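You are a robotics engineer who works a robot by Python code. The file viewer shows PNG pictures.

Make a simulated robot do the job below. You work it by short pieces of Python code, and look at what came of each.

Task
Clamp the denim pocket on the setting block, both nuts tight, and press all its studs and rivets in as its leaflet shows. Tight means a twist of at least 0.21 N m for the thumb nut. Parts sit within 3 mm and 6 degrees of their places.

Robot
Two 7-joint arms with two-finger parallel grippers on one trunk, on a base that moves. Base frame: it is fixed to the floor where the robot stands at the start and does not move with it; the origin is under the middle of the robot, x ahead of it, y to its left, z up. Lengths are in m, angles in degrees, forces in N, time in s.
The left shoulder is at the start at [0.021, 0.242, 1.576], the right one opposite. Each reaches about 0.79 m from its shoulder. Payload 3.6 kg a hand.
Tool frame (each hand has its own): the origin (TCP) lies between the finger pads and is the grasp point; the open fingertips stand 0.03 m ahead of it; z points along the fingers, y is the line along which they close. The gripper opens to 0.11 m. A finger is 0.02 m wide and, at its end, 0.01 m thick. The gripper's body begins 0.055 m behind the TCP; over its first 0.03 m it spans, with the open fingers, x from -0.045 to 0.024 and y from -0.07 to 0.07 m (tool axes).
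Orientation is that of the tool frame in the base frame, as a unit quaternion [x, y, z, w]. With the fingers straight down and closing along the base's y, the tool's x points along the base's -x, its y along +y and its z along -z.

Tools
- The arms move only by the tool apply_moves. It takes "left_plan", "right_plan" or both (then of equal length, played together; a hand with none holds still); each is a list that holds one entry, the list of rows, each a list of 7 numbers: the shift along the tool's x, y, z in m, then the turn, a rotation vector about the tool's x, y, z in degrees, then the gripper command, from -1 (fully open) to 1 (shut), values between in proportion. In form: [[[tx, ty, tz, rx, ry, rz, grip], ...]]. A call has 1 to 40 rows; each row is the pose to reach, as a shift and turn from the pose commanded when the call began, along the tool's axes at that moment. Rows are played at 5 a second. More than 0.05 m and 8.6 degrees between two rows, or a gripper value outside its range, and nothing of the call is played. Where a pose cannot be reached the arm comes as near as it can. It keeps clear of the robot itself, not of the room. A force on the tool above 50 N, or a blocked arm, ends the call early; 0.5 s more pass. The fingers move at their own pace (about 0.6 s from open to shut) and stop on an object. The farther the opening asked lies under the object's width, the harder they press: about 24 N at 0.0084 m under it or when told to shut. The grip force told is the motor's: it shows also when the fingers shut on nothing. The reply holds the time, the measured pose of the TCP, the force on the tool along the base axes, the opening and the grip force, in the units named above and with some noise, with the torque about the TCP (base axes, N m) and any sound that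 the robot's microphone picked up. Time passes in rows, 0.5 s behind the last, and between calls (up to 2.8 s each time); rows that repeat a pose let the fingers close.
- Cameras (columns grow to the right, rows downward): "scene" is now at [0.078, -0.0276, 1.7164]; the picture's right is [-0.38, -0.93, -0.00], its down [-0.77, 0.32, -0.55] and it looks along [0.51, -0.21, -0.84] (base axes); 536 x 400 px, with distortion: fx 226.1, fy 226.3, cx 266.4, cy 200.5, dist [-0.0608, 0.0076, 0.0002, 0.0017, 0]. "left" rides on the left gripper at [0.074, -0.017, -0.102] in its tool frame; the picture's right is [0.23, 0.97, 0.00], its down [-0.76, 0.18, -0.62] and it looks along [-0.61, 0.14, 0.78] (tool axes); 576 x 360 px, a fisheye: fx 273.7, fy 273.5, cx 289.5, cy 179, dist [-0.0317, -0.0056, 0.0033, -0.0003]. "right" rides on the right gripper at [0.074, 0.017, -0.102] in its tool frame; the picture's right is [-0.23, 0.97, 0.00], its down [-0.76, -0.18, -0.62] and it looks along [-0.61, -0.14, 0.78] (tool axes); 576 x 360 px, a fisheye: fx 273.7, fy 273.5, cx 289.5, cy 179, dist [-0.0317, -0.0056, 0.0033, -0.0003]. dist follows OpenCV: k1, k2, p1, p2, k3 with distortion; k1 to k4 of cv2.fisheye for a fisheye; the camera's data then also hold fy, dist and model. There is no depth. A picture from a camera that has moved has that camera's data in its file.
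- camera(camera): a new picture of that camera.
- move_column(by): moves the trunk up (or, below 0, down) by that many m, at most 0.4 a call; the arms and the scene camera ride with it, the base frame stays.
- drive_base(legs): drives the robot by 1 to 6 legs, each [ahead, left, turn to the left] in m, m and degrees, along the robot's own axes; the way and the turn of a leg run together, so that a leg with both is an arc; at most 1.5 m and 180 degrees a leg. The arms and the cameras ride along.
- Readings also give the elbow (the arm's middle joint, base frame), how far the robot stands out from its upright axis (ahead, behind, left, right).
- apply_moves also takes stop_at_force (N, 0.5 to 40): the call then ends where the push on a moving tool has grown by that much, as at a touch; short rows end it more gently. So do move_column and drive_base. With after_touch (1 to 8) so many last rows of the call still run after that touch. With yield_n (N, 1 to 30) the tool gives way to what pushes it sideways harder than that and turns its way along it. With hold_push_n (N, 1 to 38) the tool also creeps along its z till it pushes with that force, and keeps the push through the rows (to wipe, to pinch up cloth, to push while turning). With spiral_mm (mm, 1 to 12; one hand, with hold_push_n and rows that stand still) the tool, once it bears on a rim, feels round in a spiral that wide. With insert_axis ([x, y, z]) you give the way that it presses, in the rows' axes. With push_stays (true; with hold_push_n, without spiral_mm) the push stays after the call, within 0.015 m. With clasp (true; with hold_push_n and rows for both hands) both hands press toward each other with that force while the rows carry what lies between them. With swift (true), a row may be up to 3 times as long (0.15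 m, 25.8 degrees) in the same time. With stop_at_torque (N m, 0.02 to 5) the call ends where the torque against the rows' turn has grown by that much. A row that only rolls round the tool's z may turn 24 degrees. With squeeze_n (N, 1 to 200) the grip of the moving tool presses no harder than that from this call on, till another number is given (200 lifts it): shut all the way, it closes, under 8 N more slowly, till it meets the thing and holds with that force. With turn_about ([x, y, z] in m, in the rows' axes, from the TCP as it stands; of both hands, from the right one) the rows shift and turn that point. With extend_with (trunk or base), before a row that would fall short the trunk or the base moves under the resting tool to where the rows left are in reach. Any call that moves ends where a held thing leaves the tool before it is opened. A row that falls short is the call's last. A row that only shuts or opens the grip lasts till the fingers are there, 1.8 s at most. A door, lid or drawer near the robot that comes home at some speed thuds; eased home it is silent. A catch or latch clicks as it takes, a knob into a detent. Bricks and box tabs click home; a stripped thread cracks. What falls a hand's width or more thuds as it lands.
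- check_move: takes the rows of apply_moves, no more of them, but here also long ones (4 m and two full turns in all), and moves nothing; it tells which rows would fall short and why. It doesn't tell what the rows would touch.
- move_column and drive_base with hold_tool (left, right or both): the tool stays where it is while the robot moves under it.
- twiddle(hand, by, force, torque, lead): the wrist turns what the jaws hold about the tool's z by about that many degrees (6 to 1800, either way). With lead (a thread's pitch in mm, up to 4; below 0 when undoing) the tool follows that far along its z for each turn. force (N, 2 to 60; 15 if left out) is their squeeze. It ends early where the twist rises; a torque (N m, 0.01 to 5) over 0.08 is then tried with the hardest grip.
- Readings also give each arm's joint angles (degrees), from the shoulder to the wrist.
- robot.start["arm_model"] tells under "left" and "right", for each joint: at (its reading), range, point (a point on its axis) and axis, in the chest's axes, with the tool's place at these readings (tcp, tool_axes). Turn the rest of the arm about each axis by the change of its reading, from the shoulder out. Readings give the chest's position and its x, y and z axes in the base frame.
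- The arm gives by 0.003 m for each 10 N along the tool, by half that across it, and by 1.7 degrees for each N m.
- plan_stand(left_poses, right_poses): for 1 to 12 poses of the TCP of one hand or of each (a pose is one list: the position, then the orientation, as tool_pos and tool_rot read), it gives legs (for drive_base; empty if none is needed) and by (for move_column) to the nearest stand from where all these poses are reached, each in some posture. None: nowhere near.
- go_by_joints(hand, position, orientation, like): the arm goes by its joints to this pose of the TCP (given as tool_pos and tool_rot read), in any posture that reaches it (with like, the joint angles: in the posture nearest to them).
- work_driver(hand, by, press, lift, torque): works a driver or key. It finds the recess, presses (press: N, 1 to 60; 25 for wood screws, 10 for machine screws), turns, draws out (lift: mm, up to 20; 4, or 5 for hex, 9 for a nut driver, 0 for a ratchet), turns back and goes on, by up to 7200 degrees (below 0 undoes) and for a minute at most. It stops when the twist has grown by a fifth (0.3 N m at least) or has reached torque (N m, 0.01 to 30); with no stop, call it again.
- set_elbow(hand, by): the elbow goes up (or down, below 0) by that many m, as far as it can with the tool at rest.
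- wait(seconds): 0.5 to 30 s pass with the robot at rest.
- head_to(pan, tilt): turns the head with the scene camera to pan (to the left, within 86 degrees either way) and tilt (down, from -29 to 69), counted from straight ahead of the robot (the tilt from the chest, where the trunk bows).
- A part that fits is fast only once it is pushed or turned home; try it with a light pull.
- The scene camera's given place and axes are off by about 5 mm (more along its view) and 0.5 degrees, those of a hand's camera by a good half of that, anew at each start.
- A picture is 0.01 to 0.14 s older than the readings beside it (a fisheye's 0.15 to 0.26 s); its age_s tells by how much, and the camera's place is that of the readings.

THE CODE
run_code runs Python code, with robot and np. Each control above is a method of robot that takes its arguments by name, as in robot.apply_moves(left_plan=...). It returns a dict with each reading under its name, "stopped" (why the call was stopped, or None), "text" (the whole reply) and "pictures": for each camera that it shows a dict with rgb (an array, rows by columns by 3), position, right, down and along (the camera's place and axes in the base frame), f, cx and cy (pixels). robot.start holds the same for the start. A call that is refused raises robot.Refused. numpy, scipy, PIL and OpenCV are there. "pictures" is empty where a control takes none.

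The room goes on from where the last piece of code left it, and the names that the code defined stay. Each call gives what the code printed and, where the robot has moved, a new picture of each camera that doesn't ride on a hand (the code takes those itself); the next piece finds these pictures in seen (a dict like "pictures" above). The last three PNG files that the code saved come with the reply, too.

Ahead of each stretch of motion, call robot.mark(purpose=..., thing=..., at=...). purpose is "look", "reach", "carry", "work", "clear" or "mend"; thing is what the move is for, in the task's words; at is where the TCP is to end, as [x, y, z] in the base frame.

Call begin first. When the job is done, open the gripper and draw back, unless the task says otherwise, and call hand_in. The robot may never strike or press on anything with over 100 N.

Request:
begin()

```text
The code runs in /workdir/runs/start0.
clock: 0.0
left_tool_pos: [0.348, -0.0231, 1.1488]
left_tool_rot: [0.001, 1.0, 0.001, 0.0]
left_contact_force: [0.8, 0.7, -0.2]
left_ft_torque: [0.02, 0.01, 0.03]
left_finger_gap: 0.11
left_finger_force: 0.0
left_joint angles: [21.0, -6.8, -45.2, 84.9, 58.4, -131.4, 95.3]
left_elbow: [0.1492, 0.1868, 1.2954]
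right_tool_pos: [0.2317, -0.3401, 1.1298]
right_tool_rot: [-0.001, 1.0, 0.0, -0.001]
right_contact_force: [-0.2, -0.5, 0.1]
right_ft_torque: [0.0, 0.02, 0.02]
right_finger_gap: 0.1101
right_finger_force: 0.2
right_joint angles: [-0.8, 67.5, -42.5, 121.2, 69.3, -82.8, 71.9]
right_elbow: [0.0413, -0.5218, 1.4365]
trunk travel left (down, up): [-0.689, 0.074]
robot x, y, heading: [-0.0051, 0.0007, 0.1]
stands out: [0.401, 0.295, 0.301, 0.598]
chest position: [0.0013, 0.0007, 1.5764]
chest axes: [[1.0, 0.0, -0.0017], [0.0, 1.0, 0.0002], [0.0017, -0.0002, 1.0]]
head pan, tilt: [-22.2, 56.7]
at 0 s; pictures: scene
```

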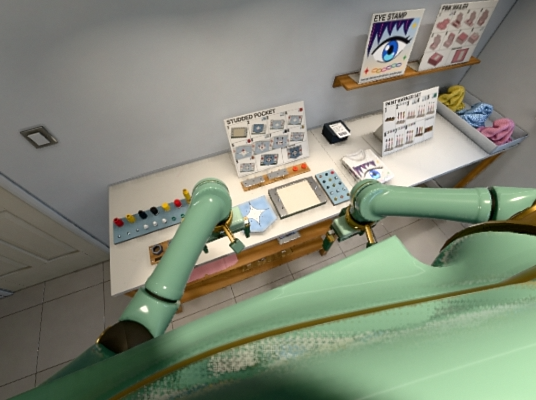

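```python
from PIL import Image
import cv2, json
print({k:(v if k not in('pictures','text','arm_model') else '...') for k,v in robot.start.items()})
print(robot.start['arm_model'])
P={}
for c in ['scene','left','right']:
    r=robot.camera(camera=c)
    p=r['pictures'][c]; P[c]=p
    print(c,{k:v for k,v in p.items() if k!='rgb'})
    im=Image.fromarray(p['rgb'])
    if c=='scene':
        im=im.crop((100,80,420,300)).resize((1600,1100),Image.LANCZOS)
    else: im=im.resize((1152*3//2,720*3//2),Image.LANCZOS)
    im.save(c+'.png')
```

```text
{'stopped': None, 'text': '...', 'clock': 0.0, 'left_tool_pos': [0.348, -0.0231, 1.1488], 'left_tool_rot': [0.001, 1.0, 0.001, 0.0], 'left_contact_force': [0.8, 0.7, -0.2], 'left_ft_torque': [0.02, 0.01, 0.03], 'left_finger_gap': 0.11, 'left_finger_force': 0.0, 'left_joint angles': [21.0, -6.8, -45.2, 84.9, 58.4, -131.4, 95.3], 'left_elbow': [0.1492, 0.1868, 1.2954], 'right_tool_pos': [0.2317, -0.3401, 1.1298], 'right_tool_rot': [-0.001, 1.0, 0.0, -0.001], 'right_contact_force': [-0.2, -0.5, 0.1], 'right_ft_torque': [0.0, 0.02, 0.02], 'right_finger_gap': 0.1101, 'right_finger_force': 0.2, 'right_joint angles': [-0.8, 67.5, -42.5, 121.2, 69.3, -82.8, 71.9], 'right_elbow': [0.0413, -0.5218, 1.4365], 'trunk travel left (down, up)': [-0.689, 0.074], 'robot x, y, heading': [-0.0051, 0.0007, 0.1], 'stands out': [0.401, 0.295, 0.301, 0.598], 'chest position': [0.0013, 0.0007, 1.5764], 'chest axes': [[1.0, 0.0, -0.0017], [0.0, 1.0, 0.0002], [0.0017, -0.0002, 1.0]], 'head pan, tilt': [-22.2, 56.7], 'pictures': '...', 'arm_model': '...'}
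{'left': {'at': [20.99, -6.83, -45.21, 84.86, 58.35, -131.45, 95.27], 'range': [[-66.0, 170.0], [-23.0, 147.0], [-147.0, 147.0], [2.0, 144.0], [-164.0, 164.0], [-164.0, 164.0], [-172.0, 172.0]], 'point': [[0.0196, 0.174, 0.0002], [0.0196, 0.242, 0.0002], [0.0529, 0.2309, -0.0866], [0.1489, 0.1843, -0.2793], [0.2182, 0.117, -0.2843], [0.3468, -0.0225, -0.236], [0.3469, -0.0225, -0.291]], 'axis': [[0.0, -1.0, 0.0002], [0.9336, 0.0001, 0.3583], [-0.3558, 0.1192, 0.9269], [-0.6926, -0.6996, -0.1759], [-0.6569, 0.7124, -0.2471], [-0.863, 0.0794, 0.4989], [-0.0015, -0.0001, 1.0]], 'slides': [False, False, False, False, False, False, False], 'tcp': [0.3471, -0.0225, -0.426], 'tool_axes': [[-1.0, -0.0001, -0.0015], [-0.0001, 1.0, 0.0001], [0.0015, 0.0001, -1.0]]}, 'right': {'at': [-0.83, 67.47, -42.47, 121.24, 69.32, -82.81, 71.89], 'range': [[-66.0, 170.0], [-23.0, 147.0], [-147.0, 147.0], [2.0, 144.0], [-164.0, 164.0], [-164.0, 164.0], [-172.0, 172.0]], 'point': [[0.0196, -0.1734, 0.0003], [0.0196, -0.2414, 0.0003], [0.0191, -0.3278, -0.0355], [0.0392, -0.522, -0.1377], [0.1077, -0.4766, -0.1885], [0.2303, -0.3395, -0.2558], [0.2304, -0.3396, -0.3108]], 'axis': [[0.0, -1.0, 0.0002], [-0.9999, 0.0, 0.0143], [-0.0055, -0.9237, -0.383], [0.6849, -0.2825, 0.6716], [0.6258, 0.7002, -0.3436], [0.8248, -0.2674, -0.4983], [0.0019, -0.0012, -1.0]], 'slides': [False, False, False, False, False, False, False], 'tcp': [0.2307, -0.3397, -0.4458], 'tool_axes': [[-1.0, -0.0028, -0.0019], [-0.0028, 1.0, -0.0012], [0.0019, -0.0012, -1.0]]}}
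scene {'position': array([ 0.078 , -0.0276,  1.7164]), 'right': array([-3.776e-01, -9.260e-01, -1.000e-04]), 'down': array([-0.7742,  0.3157, -0.5486]), 'along': array([ 0.5081, -0.2071, -0.8361]), 'f': 226.1, 'cx': 266.4, 'cy': 200.5, 'fy': 226.3, 'dist': array([-0.0608,  0.0076,  0.0002,  0.0017,  0.    ]), 'model': 'radial', 'age_s': 0.133}
left {'position': array([ 0.2748, -0.0411,  1.2511]), 'right': array([-2.262e-01,  9.740e-01, -2.000e-04]), 'down': array([0.7616, 0.177 , 0.6235]), 'along': array([ 0.6073,  0.1409, -0.7819]), 'f': 273.7, 'cx': 289.5, 'cy': 179.0, 'fy': 273.5, 'dist': array([-0.0317, -0.0056,  0.0033, -0.0003]), 'model': 'fisheye', 'age_s': 0.223}
right {'position': array([ 0.1569, -0.3243,  1.2322]), 'right': array([ 2.251e-01,  9.744e-01, -7.000e-04]), 'down': array([ 0.7616, -0.1755,  0.6239]), 'along': array([ 0.6077, -0.141 , -0.7815]), 'f': 273.7, 'cx': 289.5, 'cy': 179.0, 'fy': 273.5, 'dist': array([-0.0317, -0.0056,  0.0033, -0.0003]), 'model': 'fisheye', 'age_s': 0.204}
at 0 s; pictures: scene.png, left.png, right.png
```

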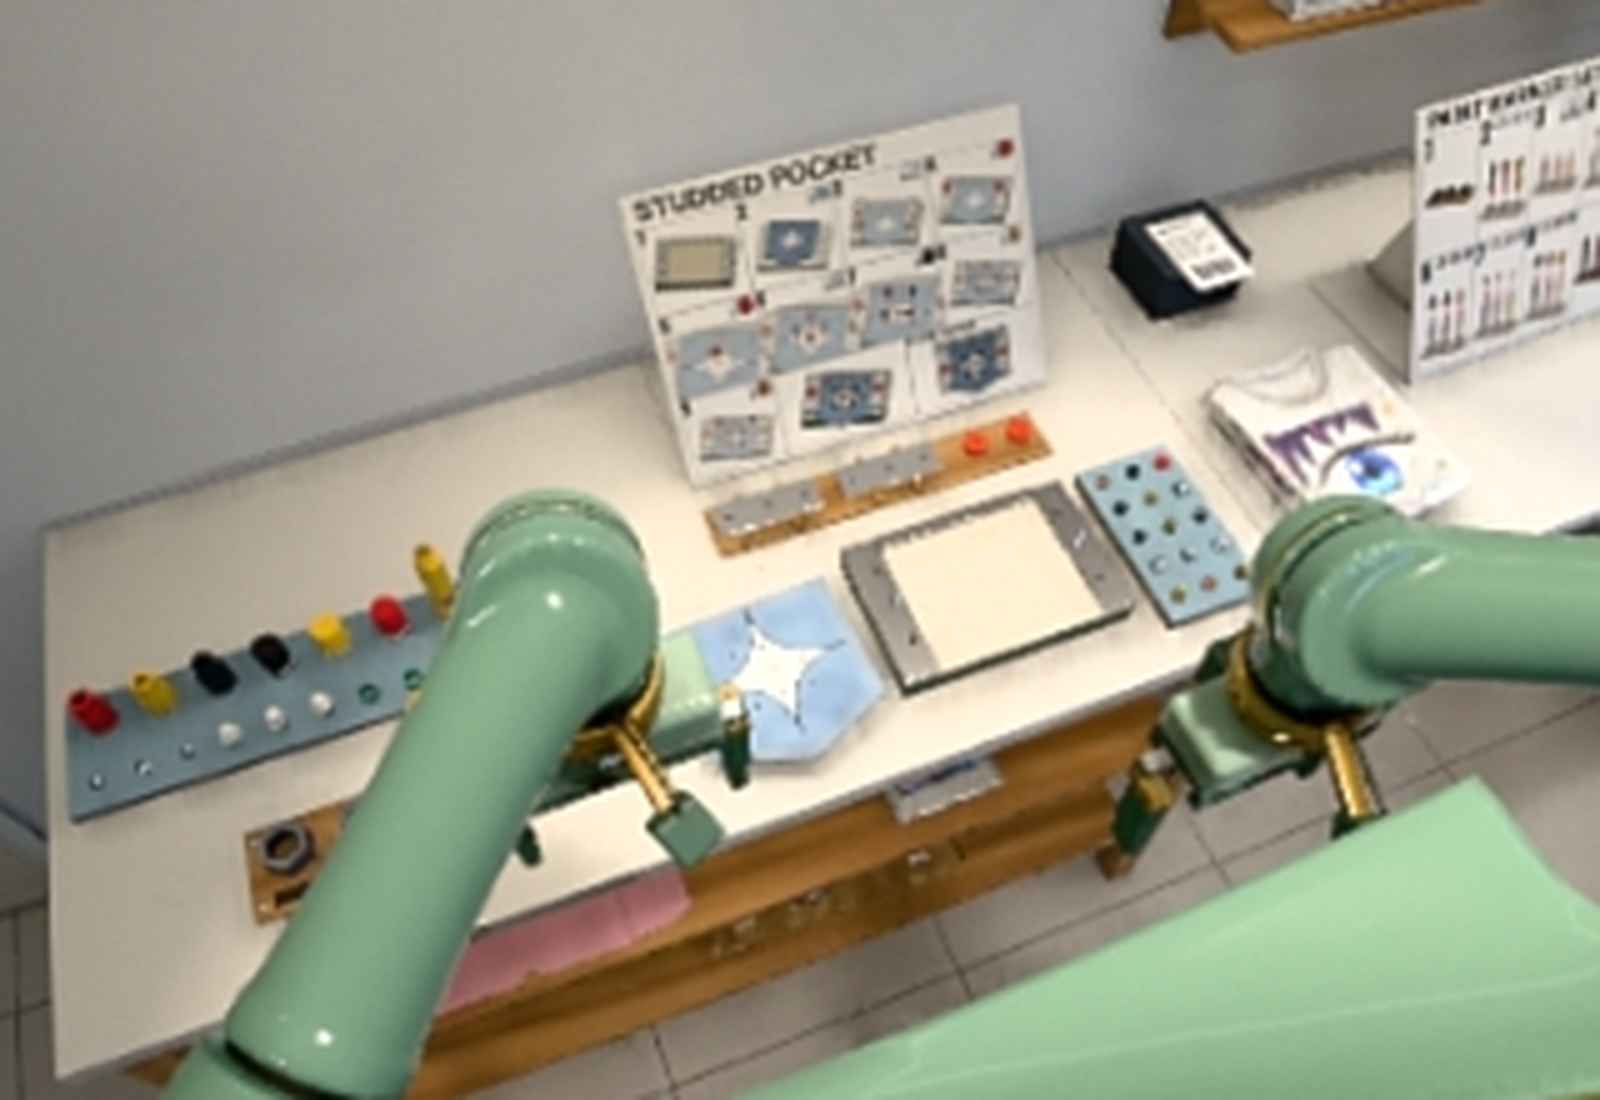

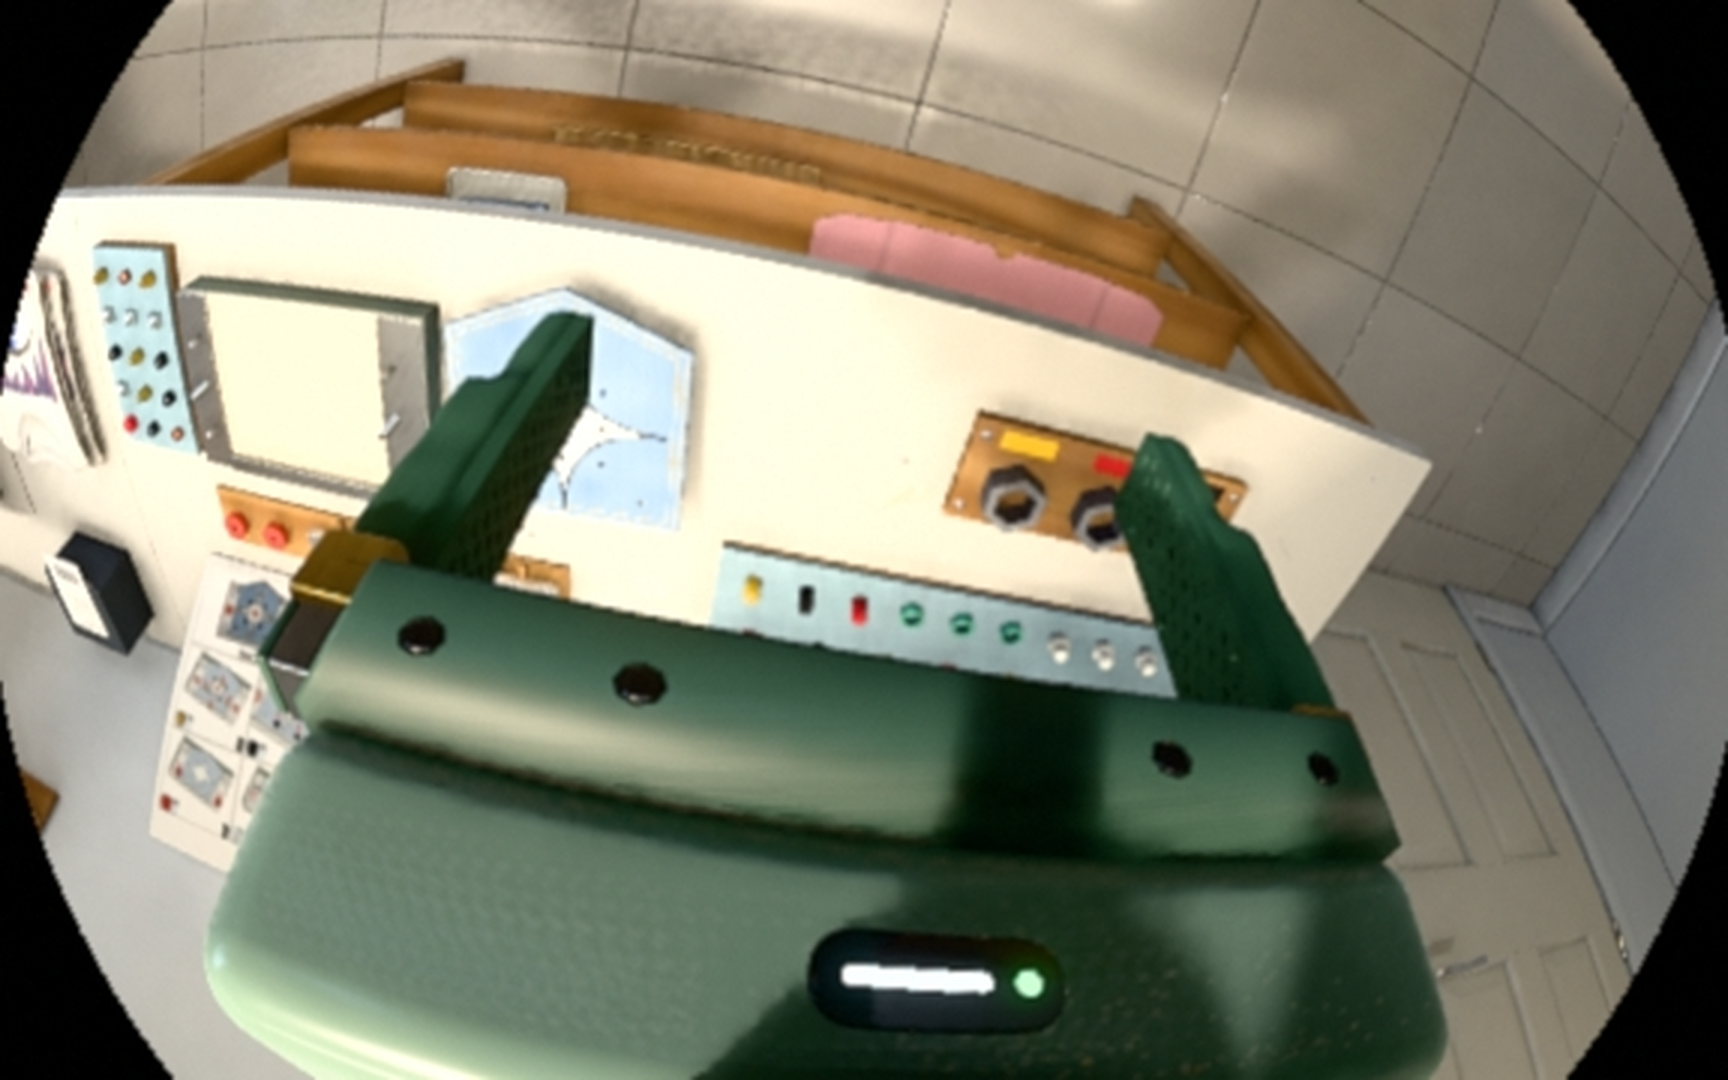

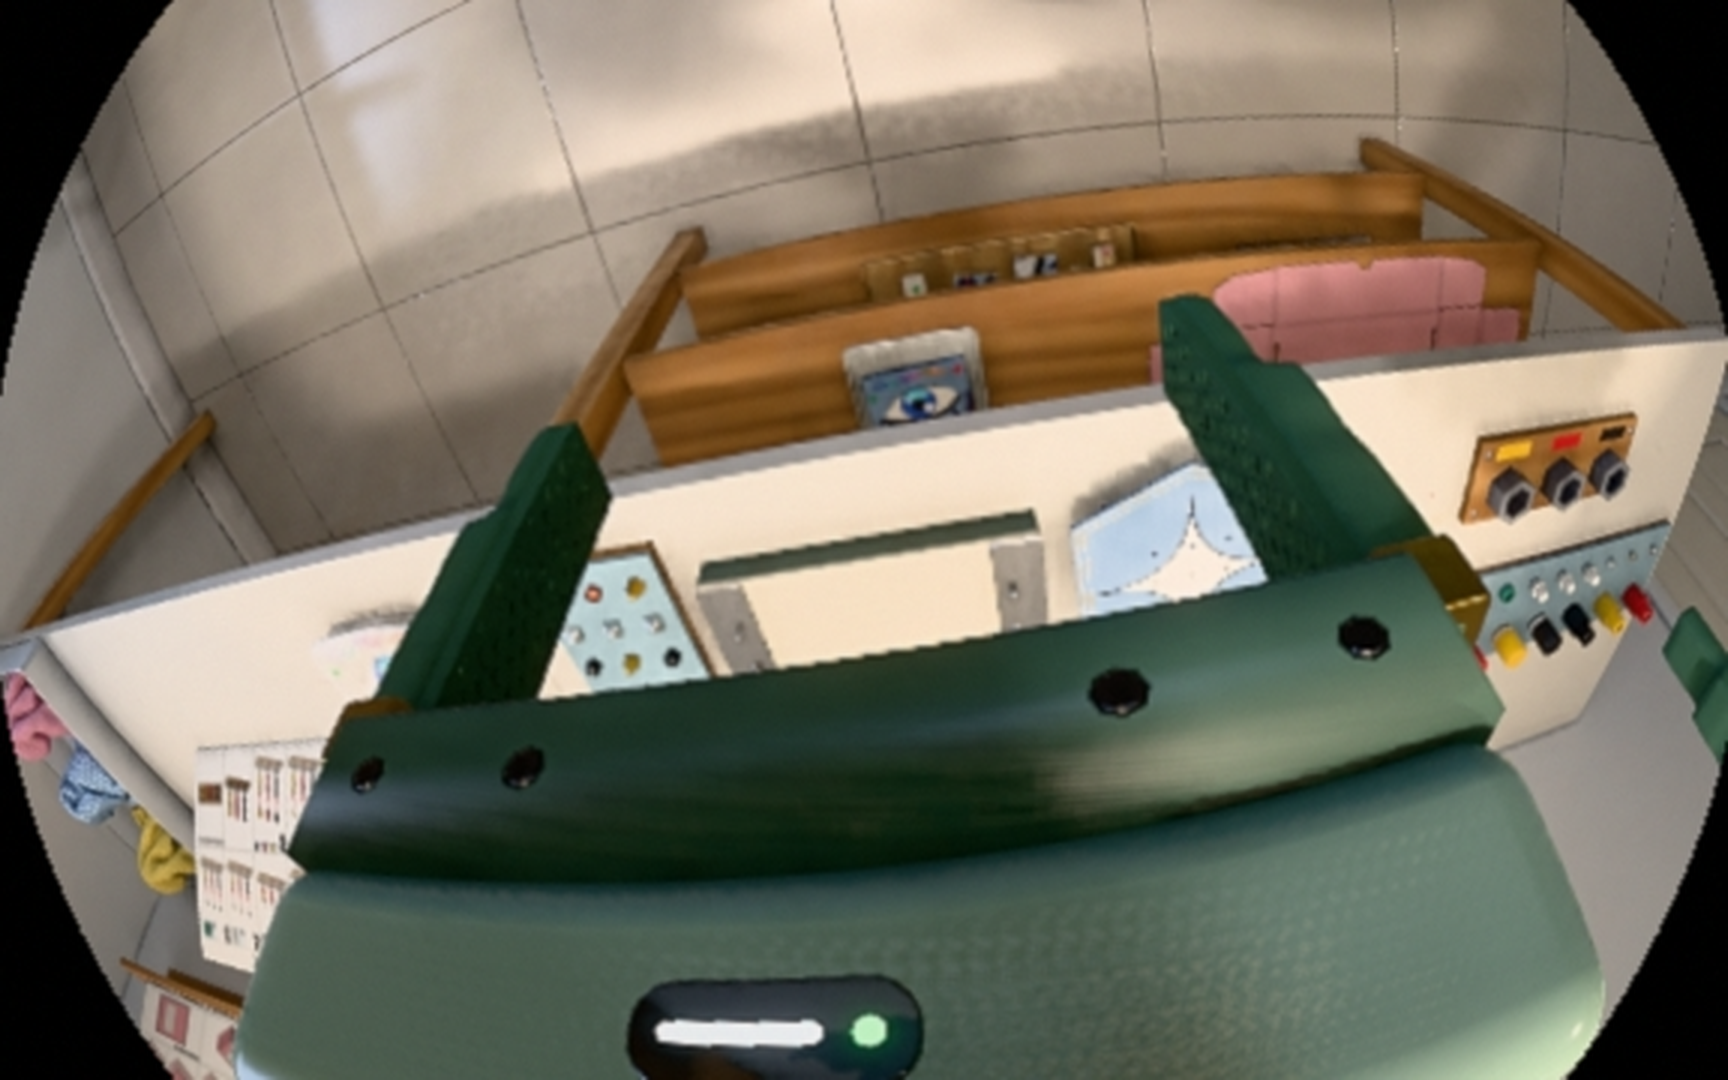

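```python
lib='''
import numpy as np, cv2
from PIL import Image, ImageDraw
from scipy.spatial.transform import Rotation as Rot
def Kmat(p): return np.array([[p['f'],0,p['cx']],[0,p['fy'],p['cy']],[0,0,1.]])
def Rcam(p):
    R=np.array([p['right'],p['down'],p['along']]).T
    u,s,v=np.linalg.svd(R); return u@v
def ray(p,uv):
    uv=np.array(uv,float).reshape(-1,1,2)
    if p['model']=='fisheye': n=cv2.fisheye.undistortPoints(uv,Kmat(p),np.array(p['dist'],float))
    else: n=cv2.undistortPointsIter(uv,Kmat(p),np.array(p['dist'],float),None,None,(3,50,1e-9))
    n=n.reshape(-1,2); d=np.c_[n,np.ones(len(n))]@Rcam(p).T
    d/=np.linalg.norm(d,axis=1)[:,None]
    return d[0] if len(d)==1 else d
def proj(p,X):
    X=np.array(X,float); sh=X.shape[:-1]
    c=(X.reshape(-1,3)-p['position'])@Rcam(p)
    if p['model']=='fisheye':
        r=np.hypot(c[:,0],c[:,1])+1e-12; th=np.arctan2(r,c[:,2]); k=p['dist']
        td=th*(1+k[0]*th**2+k[1]*th**4+k[2]*th**6+k[3]*th**8)
        x=c[:,0]/r*td; y=c[:,1]/r*td
    else:
        a=c[:,0]/c[:,2]; b=c[:,1]/c[:,2]; r2=a*a+b*b; k1,k2,p1,p2,k3=p['dist']
        g=1+k1*r2+k2*r2**2+k3*r2**3
        x=a*g+2*p1*a*b+p2*(r2+2*a*a); y=b*g+p1*(r2+2*b*b)+2*p2*a*b
    return np.stack([p['f']*x+p['cx'],p['fy']*y+p['cy']],-1).reshape(sh+(2,))
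def onz(p,uv,z):
    d=ray(p,uv); t=(z-p['position'][2])/d[...,2]
    return p['position']+d*np.asarray(t)[...,None]
def tri(obs):
    A=np.zeros((3,3)); b=np.zeros(3)
    for p,uv in obs:
        d=ray(p,uv); M=np.eye(3)-np.outer(d,d); A+=M; b+=M@p['position']
    X=np.linalg.solve(A,b)
    return X,[np.round(proj(p,X)-np.array(uv),1) for p,uv in obs]
def rect(p,O,U,V,w,h,s,interp=cv2.INTER_CUBIC):
    # picture of a plane: O top-left, U to the right, V down; s m per px
    j,i=np.meshgrid(np.arange(int(w/s)),np.arange(int(h/s)))
    X=np.array(O)+j[...,None]*s*np.array(U)+i[...,None]*s*np.array(V)
    uv=proj(p,X).astype(np.float32)
    return cv2.remap(p['rgb'],uv[...,0],uv[...,1],interp)
def top(p,x0,x1,y0,y1,z,s,grid=0.01,name=None,marks=()):
    # top view: up=+x, left=+y
    a=rect(p,[x1,y1,z],[0,-1,0],[-1,0,0],y1-y0,x1-x0,s)
    im=Image.fromarray(a); d=ImageDraw.Draw(im)
    if grid:
        for x in np.arange(np.ceil(x0/grid),x1/grid)*grid:
            r=(x1-x)/s; d.line([(0,r),(10,r)],fill=(255,0,0)); d.text((12,r-5),'%.0f'%(x*1000),fill=(255,0,0))
        for y in np.arange(np.ceil(y0/grid),y1/grid)*grid:
            c=(y1-y)/s; d.line([(c,0),(c,10)],fill=(255,0,0)); d.text((c-10,12),'%.0f'%(y*1000),fill=(255,0,0))
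    for m in marks:
        c=(y1-m[1])/s; r=(x1-m[0])/s
        d.line([(c-7,r),(c+7,r)],fill=(255,0,255)); d.line([(c,r-7),(c,r+7)],fill=(255,0,255))
    if name: im.save(name)
    return im
def crop(p,u0,v0,u1,v1,k,name=None,marks=(),step=10):
    a=p['rgb'][v0:v1,u0:u1]
    im=Image.fromarray(cv2.resize(a,None,fx=k,fy=k,interpolation=cv2.INTER_CUBIC)); d=ImageDraw.Draw(im)
    for u in range((u0//step+1)*step,u1,step):
        c=(u-u0+.5)*k; d.line([(c,0),(c,8)],fill=(255,0,0)); d.text((c-8,10),str(u),fill=(255,0,0))
    for v in range((v0//step+1)*step,v1,step):
        r=(v-v0+.5)*k; d.line([(0,r),(8,r)],fill=(255,0,0)); d.text((10,r-5),str(v),fill=(255,0,0))
    for m in marks:
        c=(m[0]-u0+.5)*k; r=(m[1]-v0+.5)*k
        d.line([(c-6,r),(c+6,r)],fill=(255,0,255)); d.line([(c,r-6),(c,r+6)],fill=(255,0,255))
    if name: im.save(name)
    return im
'''
open('lib.py','w').write(lib); exec(lib)
def shot(c,n=4):
    ps=[robot.camera(camera=c)['pictures'][c] for i in range(n)]
    p=dict(ps[-1]); p['rgb']=np.mean([q['rgb'].astype(float) for q in ps],0).round().astype(np.uint8)
    for k in('position','right','down','along'): p[k]=np.mean([q[k] for q in ps],0)
    return p
S=lambda x,y:(100+(x+.5)/5-.5,80+(y+.5)/5-.5)
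H=lambda x,y:((x+.5)/3-.5,(y+.5)/3-.5)
s,l,r_=P['scene'],P['left'],P['right']
print('block near-left top',tri([(s,S(905,680)),(l,H(430,322)),(r_,H(1037,532))]))
print('block near-right top',tri([(s,S(1132,600)),(l,H(183,290)),(r_,H(697,585))]))
print('tray near-left',tri([(s,S(1172,622)),(l,H(165,247)),(r_,H(645,549))]))
print('table corner',tri([(s,S(57,1075)),(l,H(1430,460))]))
print('nut',tri([(s,S(1018,430)),(l,H(237,523))]),tri([(s,S(975,441)),(l,H(276,535))]))
print('pocket tip',tri([(s,S(812,760)),(l,H(568,290)),(r_,H(1195,463))]))
print('leaflet br',tri([(s,S(1045,385)),(l,H(215,553))]),'tr',tri([(s,S(1017,104)),(l,H(151,832))]))
p=shot('scene',12); P0=p
crop(p,215,95,320,185,14,'a.png')
```

```text
block near-left top (array([ 0.53134342, -0.28936217,  0.78188443]), [array([0.9, 1.7]), array([0.5, 3.3]), array([-0.2,  1.1])])
block near-right top (array([ 0.52545641, -0.53879363,  0.7833924 ]), [array([2. , 1.7]), array([0.9, 3.2]), array([1.6, 1.4])])
tray near-left (array([ 0.49315452, -0.56989082,  0.77118103]), [array([2.3, 1.8]), array([0.6, 3.1]), array([2.2, 1.5])])
table corner (array([0.47099186, 0.50433307, 0.75402088]), [array([0.3, 1. ]), array([-0.3,  1.5])])
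nut (array([ 0.77035007, -0.53685338,  0.78094402]), [array([1.5, 1.5]), array([1.2, 3.8])]) (array([ 0.77668942, -0.48817315,  0.77740566]), [array([1.5, 1.4]), array([1.4, 3.8])])
pocket tip (array([ 0.48126543, -0.17715531,  0.80237431]), [array([1.3, 1. ]), array([1.9, 2.1]), array([0.2, 1.5])])
leaflet br (array([ 0.83771206, -0.6079053 ,  0.76244897]), [array([1.1, 1. ]), array([1. , 2.6])]) tr (array([ 0.99764728, -0.6181504 ,  1.02451243]), [array([1.6, 0.9]), array([1.9, 2.5])])
at 0 s; pictures: a.png
```

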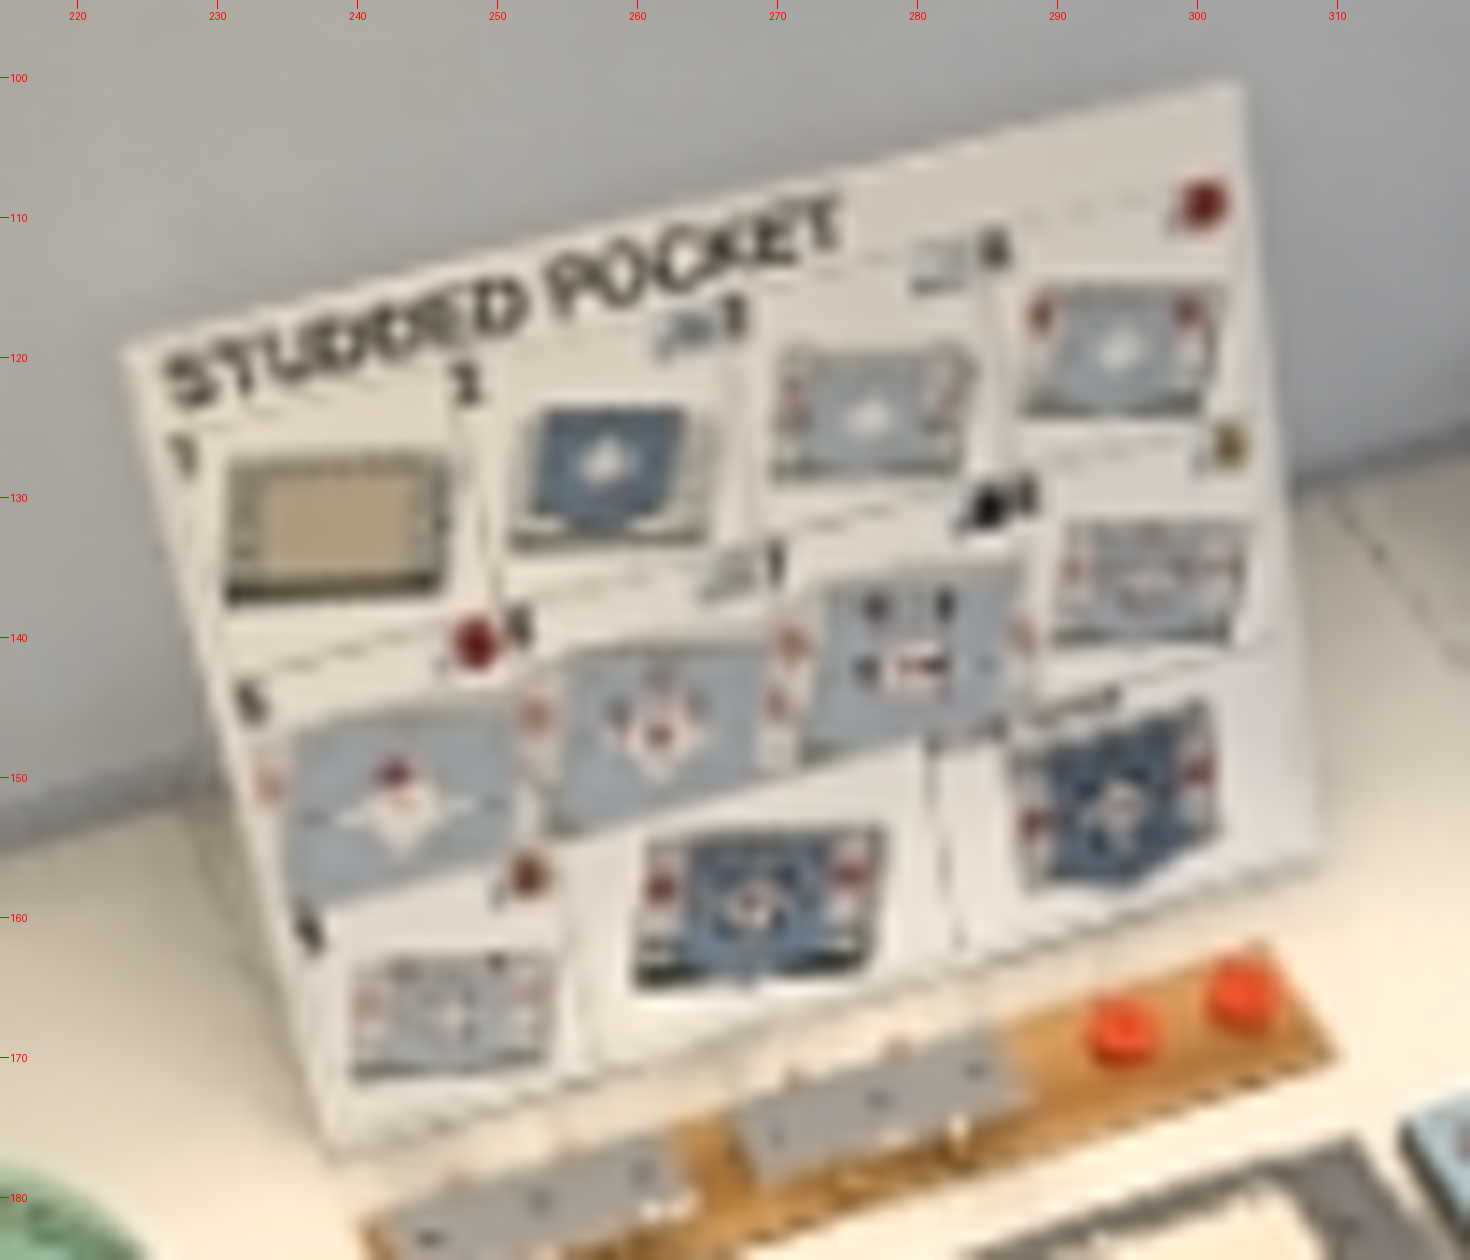

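```python
top(P0,0.42,0.95,-0.8,0.0,0.77,0.0005,0.05,'a.png')
q=[0,1,0,0]
L=[[0.55,-0.17,0.79]+q,[0.62,-0.41,0.80]+q,[0.77,-0.25,0.79]+q,[0.62,-0.30,0.81]+q]
R=[[0.78,-0.54,0.79]+q,[0.78,-0.39,0.79]+q,[0.51,-0.66,0.79]+q,[0.72,-0.66,0.79]+q,[0.62,-0.41,0.80]+q,[0.55,-0.41,0.80]+q]
print(robot.plan_stand(left_poses=L,right_poses=R))
print(robot.plan_stand(right_poses=R))
```

```text
{'stopped': None, 'text': 'legs: [[0.15, -0.225, 0.0]]\nby: -0.6', 'legs': [[0.15, -0.225, 0.0]], 'by': -0.6, 'pictures': {}}
{'stopped': None, 'text': 'legs: [[0.15, -0.225, 0.0]]\nby: -0.6', 'legs': [[0.15, -0.225, 0.0]], 'by': -0.6, 'pictures': {}}
at 0 s; pictures: scene, a.png
```

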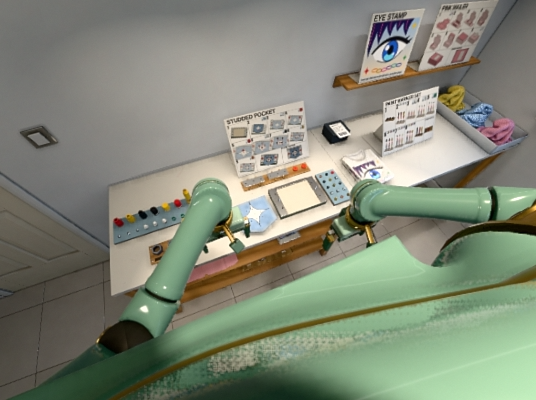

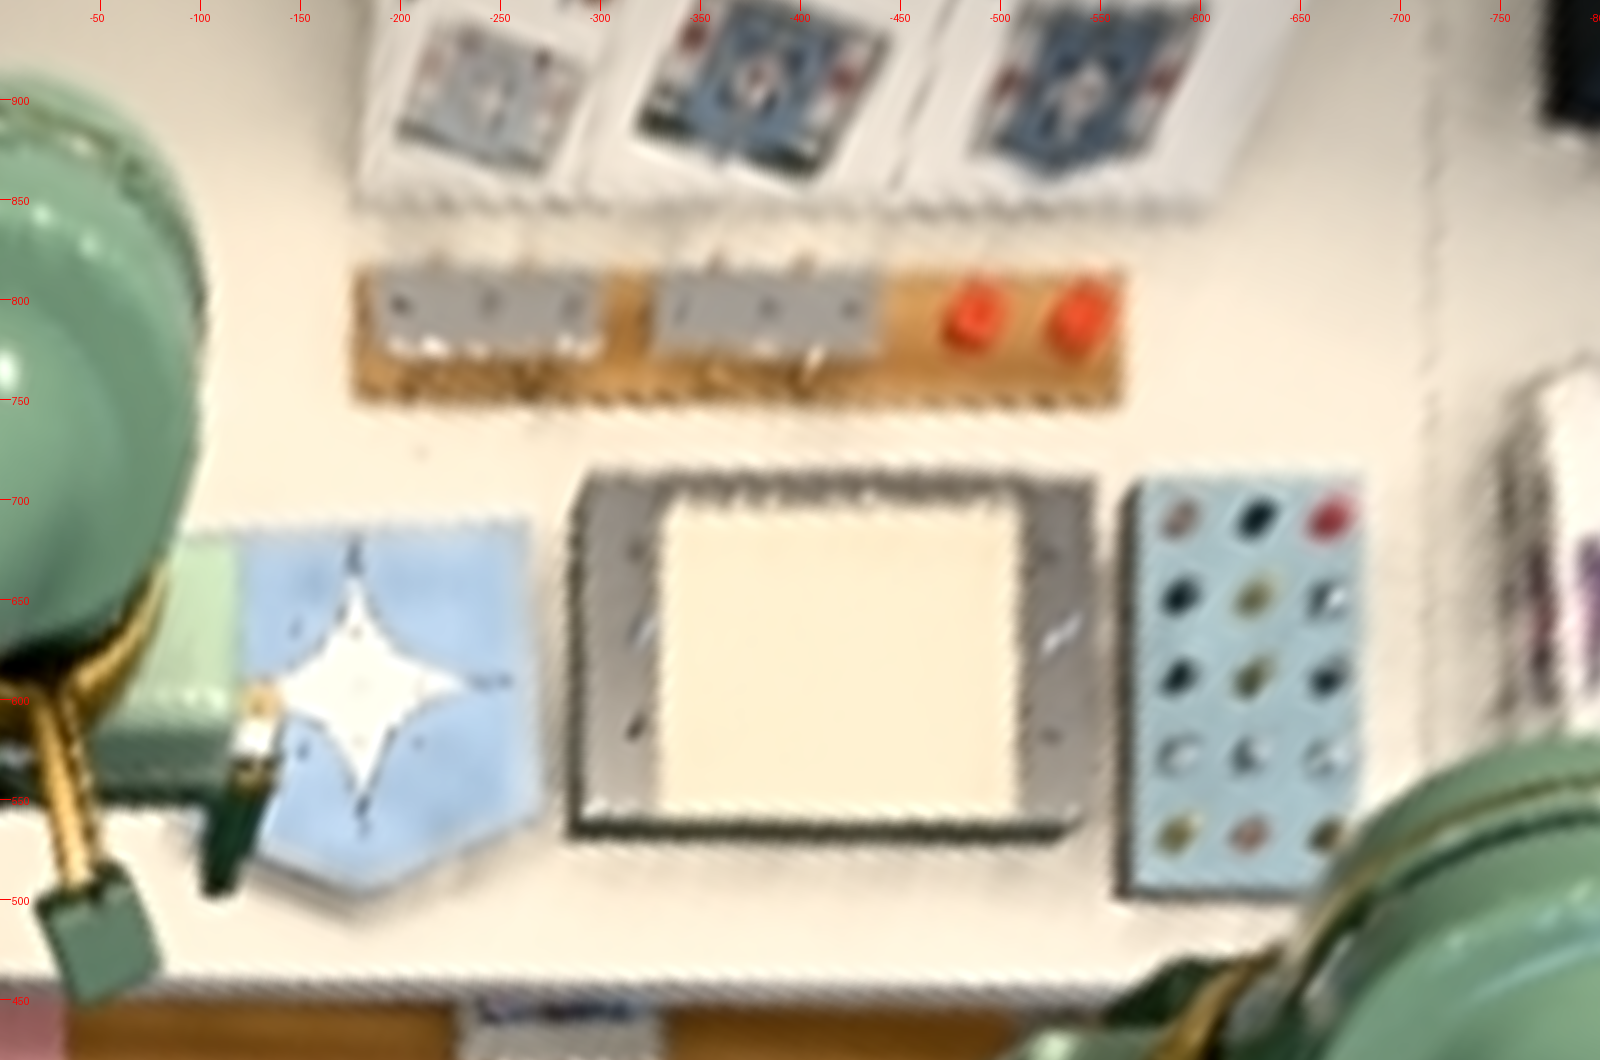

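```python
a=top(P['left'],-0.1,1.0,-0.9,0.6,0.0,0.002,0.1); b=top(P['right'],-0.1,1.0,-0.9,0.6,0.0,0.002,0.1)
im=Image.new('RGB',(a.width*2,a.height)); im.paste(a,(0,0)); im.paste(b,(a.width,0)); im.save('a.png')
print('leg foot R',onz(P['right'],H(700,232),0),onz(P['left'],H(462,62),0))
print('shelf1',tri([(P['right'],H(628,362)),(P['left'],H(290,128))]))
print('shelf2',tri([(P['right'],H(682,268)),(P['left'],H(405,84))]))
print('table edge',onz(P0,S(57,1075),0.755),onz(P0,S(1000,738),0.755))
for dy in (0,):
  for X in (0.70,0.74,0.78):
    print(X,robot.plan_stand(right_poses=[[X,-0.24,0.79]+q])['text'])
print(robot.plan_stand(right_poses=[[0.78,-0.54,0.79]+q,[0.78,-0.39,0.79]+q,[0.52,-0.66,0.79]+q],left_poses=[[0.78,-0.25,0.79]+q])['text'])
```

```text
leg foot R [ 0.45958695 -0.66675528  0.        ] [ 0.45566254 -0.65951402  0.        ]
shelf1 (array([ 0.46247488, -0.66007396,  0.46402689]), [array([-0. ,  0.1]), array([ 0.1, -0.1])])
shelf2 (array([ 0.45878464, -0.65546657,  0.1899391 ]), [array([-0.1,  0.8]), array([ 0.4, -0.7])])
table edge [0.47507433 0.50490975 0.755     ] [ 0.46329619 -0.35404019  0.755     ]
0.7 legs: [[0.075, 0.0, 0.0]]
by: -0.6
0.74 legs: [[0.15, 0.0, 0.0]]
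by: -0.5
0.78 legs: [[0.15, 0.0, 0.0]]
by: -0.6
legs: [[0.15, -0.3, 0.0]]
by: -0.6
at 0 s; pictures: scene, a.png
```

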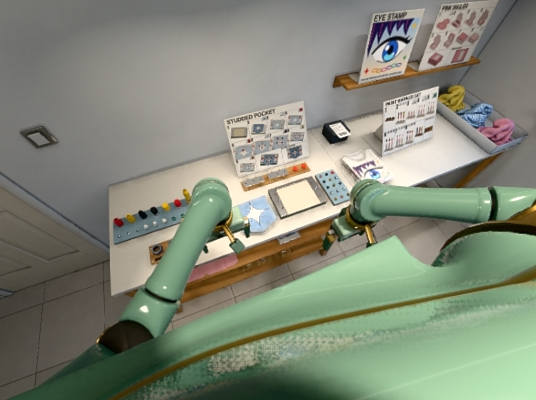

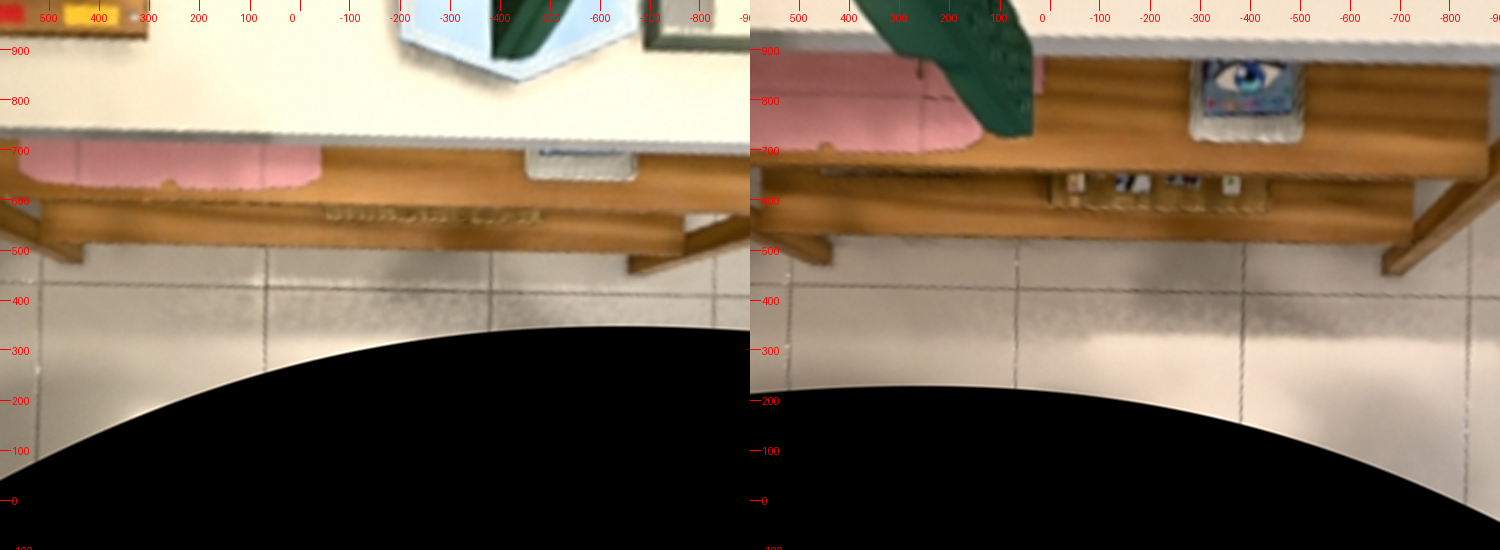

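```python
ST={}
def show(r,keys=None):
    ST.update({k:v for k,v in r.items() if k not in('pictures',)})
    print(r['text'])
robot.mark(purpose='reach',thing='denim pocket',at=[0.50,-0.36,0.97])
r=robot.drive_base(legs=[[0.15,-0.34,0]]); show(r)
r=robot.move_column(by=-0.18); show(r)
```

```text
clock: 2.9
left_tool_pos: [0.4976, -0.3636, 1.1485]
left_tool_rot: [0.001, 1.0, 0.002, 0.0]
left_contact_force: [-0.4, 0.4, -0.4]
left_ft_torque: [-0.01, 0.0, 0.0]
left_finger_gap: 0.11
left_finger_force: 0.0
left_joint angles: [21.0, -6.9, -45.2, 84.8, 58.4, -131.5, 95.3]
left_elbow: [0.3001, -0.1539, 1.2941]
right_tool_pos: [0.3816, -0.6814, 1.1296]
right_tool_rot: [0.0, 1.0, 0.0, 0.0]
right_contact_force: [-0.3, 1.1, -0.5]
right_ft_torque: [0.02, 0.01, -0.04]
right_finger_gap: 0.1101
right_finger_force: 0.1
right_joint angles: [-0.8, 67.5, -42.5, 121.3, 69.3, -82.8, 71.9]
right_elbow: [0.1917, -0.8625, 1.4394]
trunk travel left (down, up): [-0.689, 0.074]
robot x, y, heading: [0.1483, -0.3435, -0.2]
stands out: [0.401, 0.309, 0.3, 0.599]
chest position: [0.1517, -0.3416, 1.5758]
chest axes: [[1.0, -0.0025, -0.002], [0.0025, 1.0, 0.0009], [0.002, -0.0009, 1.0]]
head pan, tilt: [-22.2, 56.7]
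clock: 5.7
left_tool_pos: [0.4983, -0.3637, 0.9696]
left_tool_rot: [0.001, 1.0, 0.001, 0.0]
left_contact_force: [0.0, 0.5, -0.7]
left_ft_torque: [-0.04, 0.0, -0.01]
left_finger_gap: 0.11
left_finger_force: 0.0
left_joint angles: [20.8, -6.9, -45.2, 86.7, 58.2, -132.9, 96.3]
left_elbow: [0.2987, -0.1555, 1.113]
right_tool_pos: [0.3805, -0.6796, 0.9502]
right_tool_rot: [0.0, 1.0, -0.001, 0.0]
right_contact_force: [-0.7, -0.2, 0.1]
right_ft_torque: [-0.03, -0.01, 0.0]
right_finger_gap: 0.1101
right_finger_force: 0.0
right_joint angles: [3.4, 70.1, -47.9, 122.5, 67.9, -79.7, 73.7]
right_elbow: [0.2023, -0.8669, 1.2693]
trunk travel left (down, up): [-0.509, 0.254]
robot x, y, heading: [0.1482, -0.3433, -0.2]
stands out: [0.401, 0.309, 0.301, 0.602]
chest position: [0.1596, -0.338, 1.3966]
chest axes: [[0.9997, -0.0024, -0.0248], [0.0024, 1.0, 0.0001], [0.0248, -0.0002, 0.9997]]
head pan, tilt: [-22.2, 56.7]
at 6 s; pictures: scene
```

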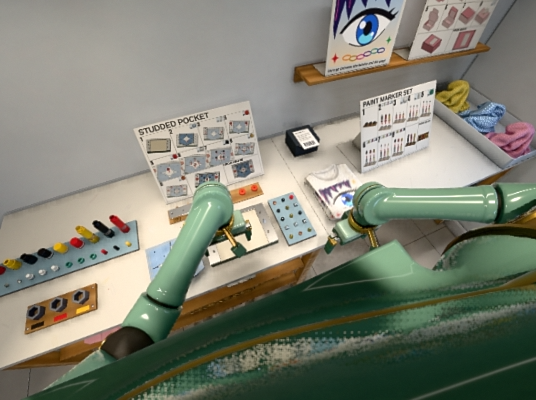

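```python
S1=shot('scene'); L1=shot('left'); R1=shot('right')
crop(L1,40,0,560,300,3,'a.png',step=20); crop(R1,40,0,560,300,3,'b.png',step=20); crop(S1,120,90,330,290,7,'c.png')
```

```text
at 6 s; pictures: a.png, b.png, c.png
```

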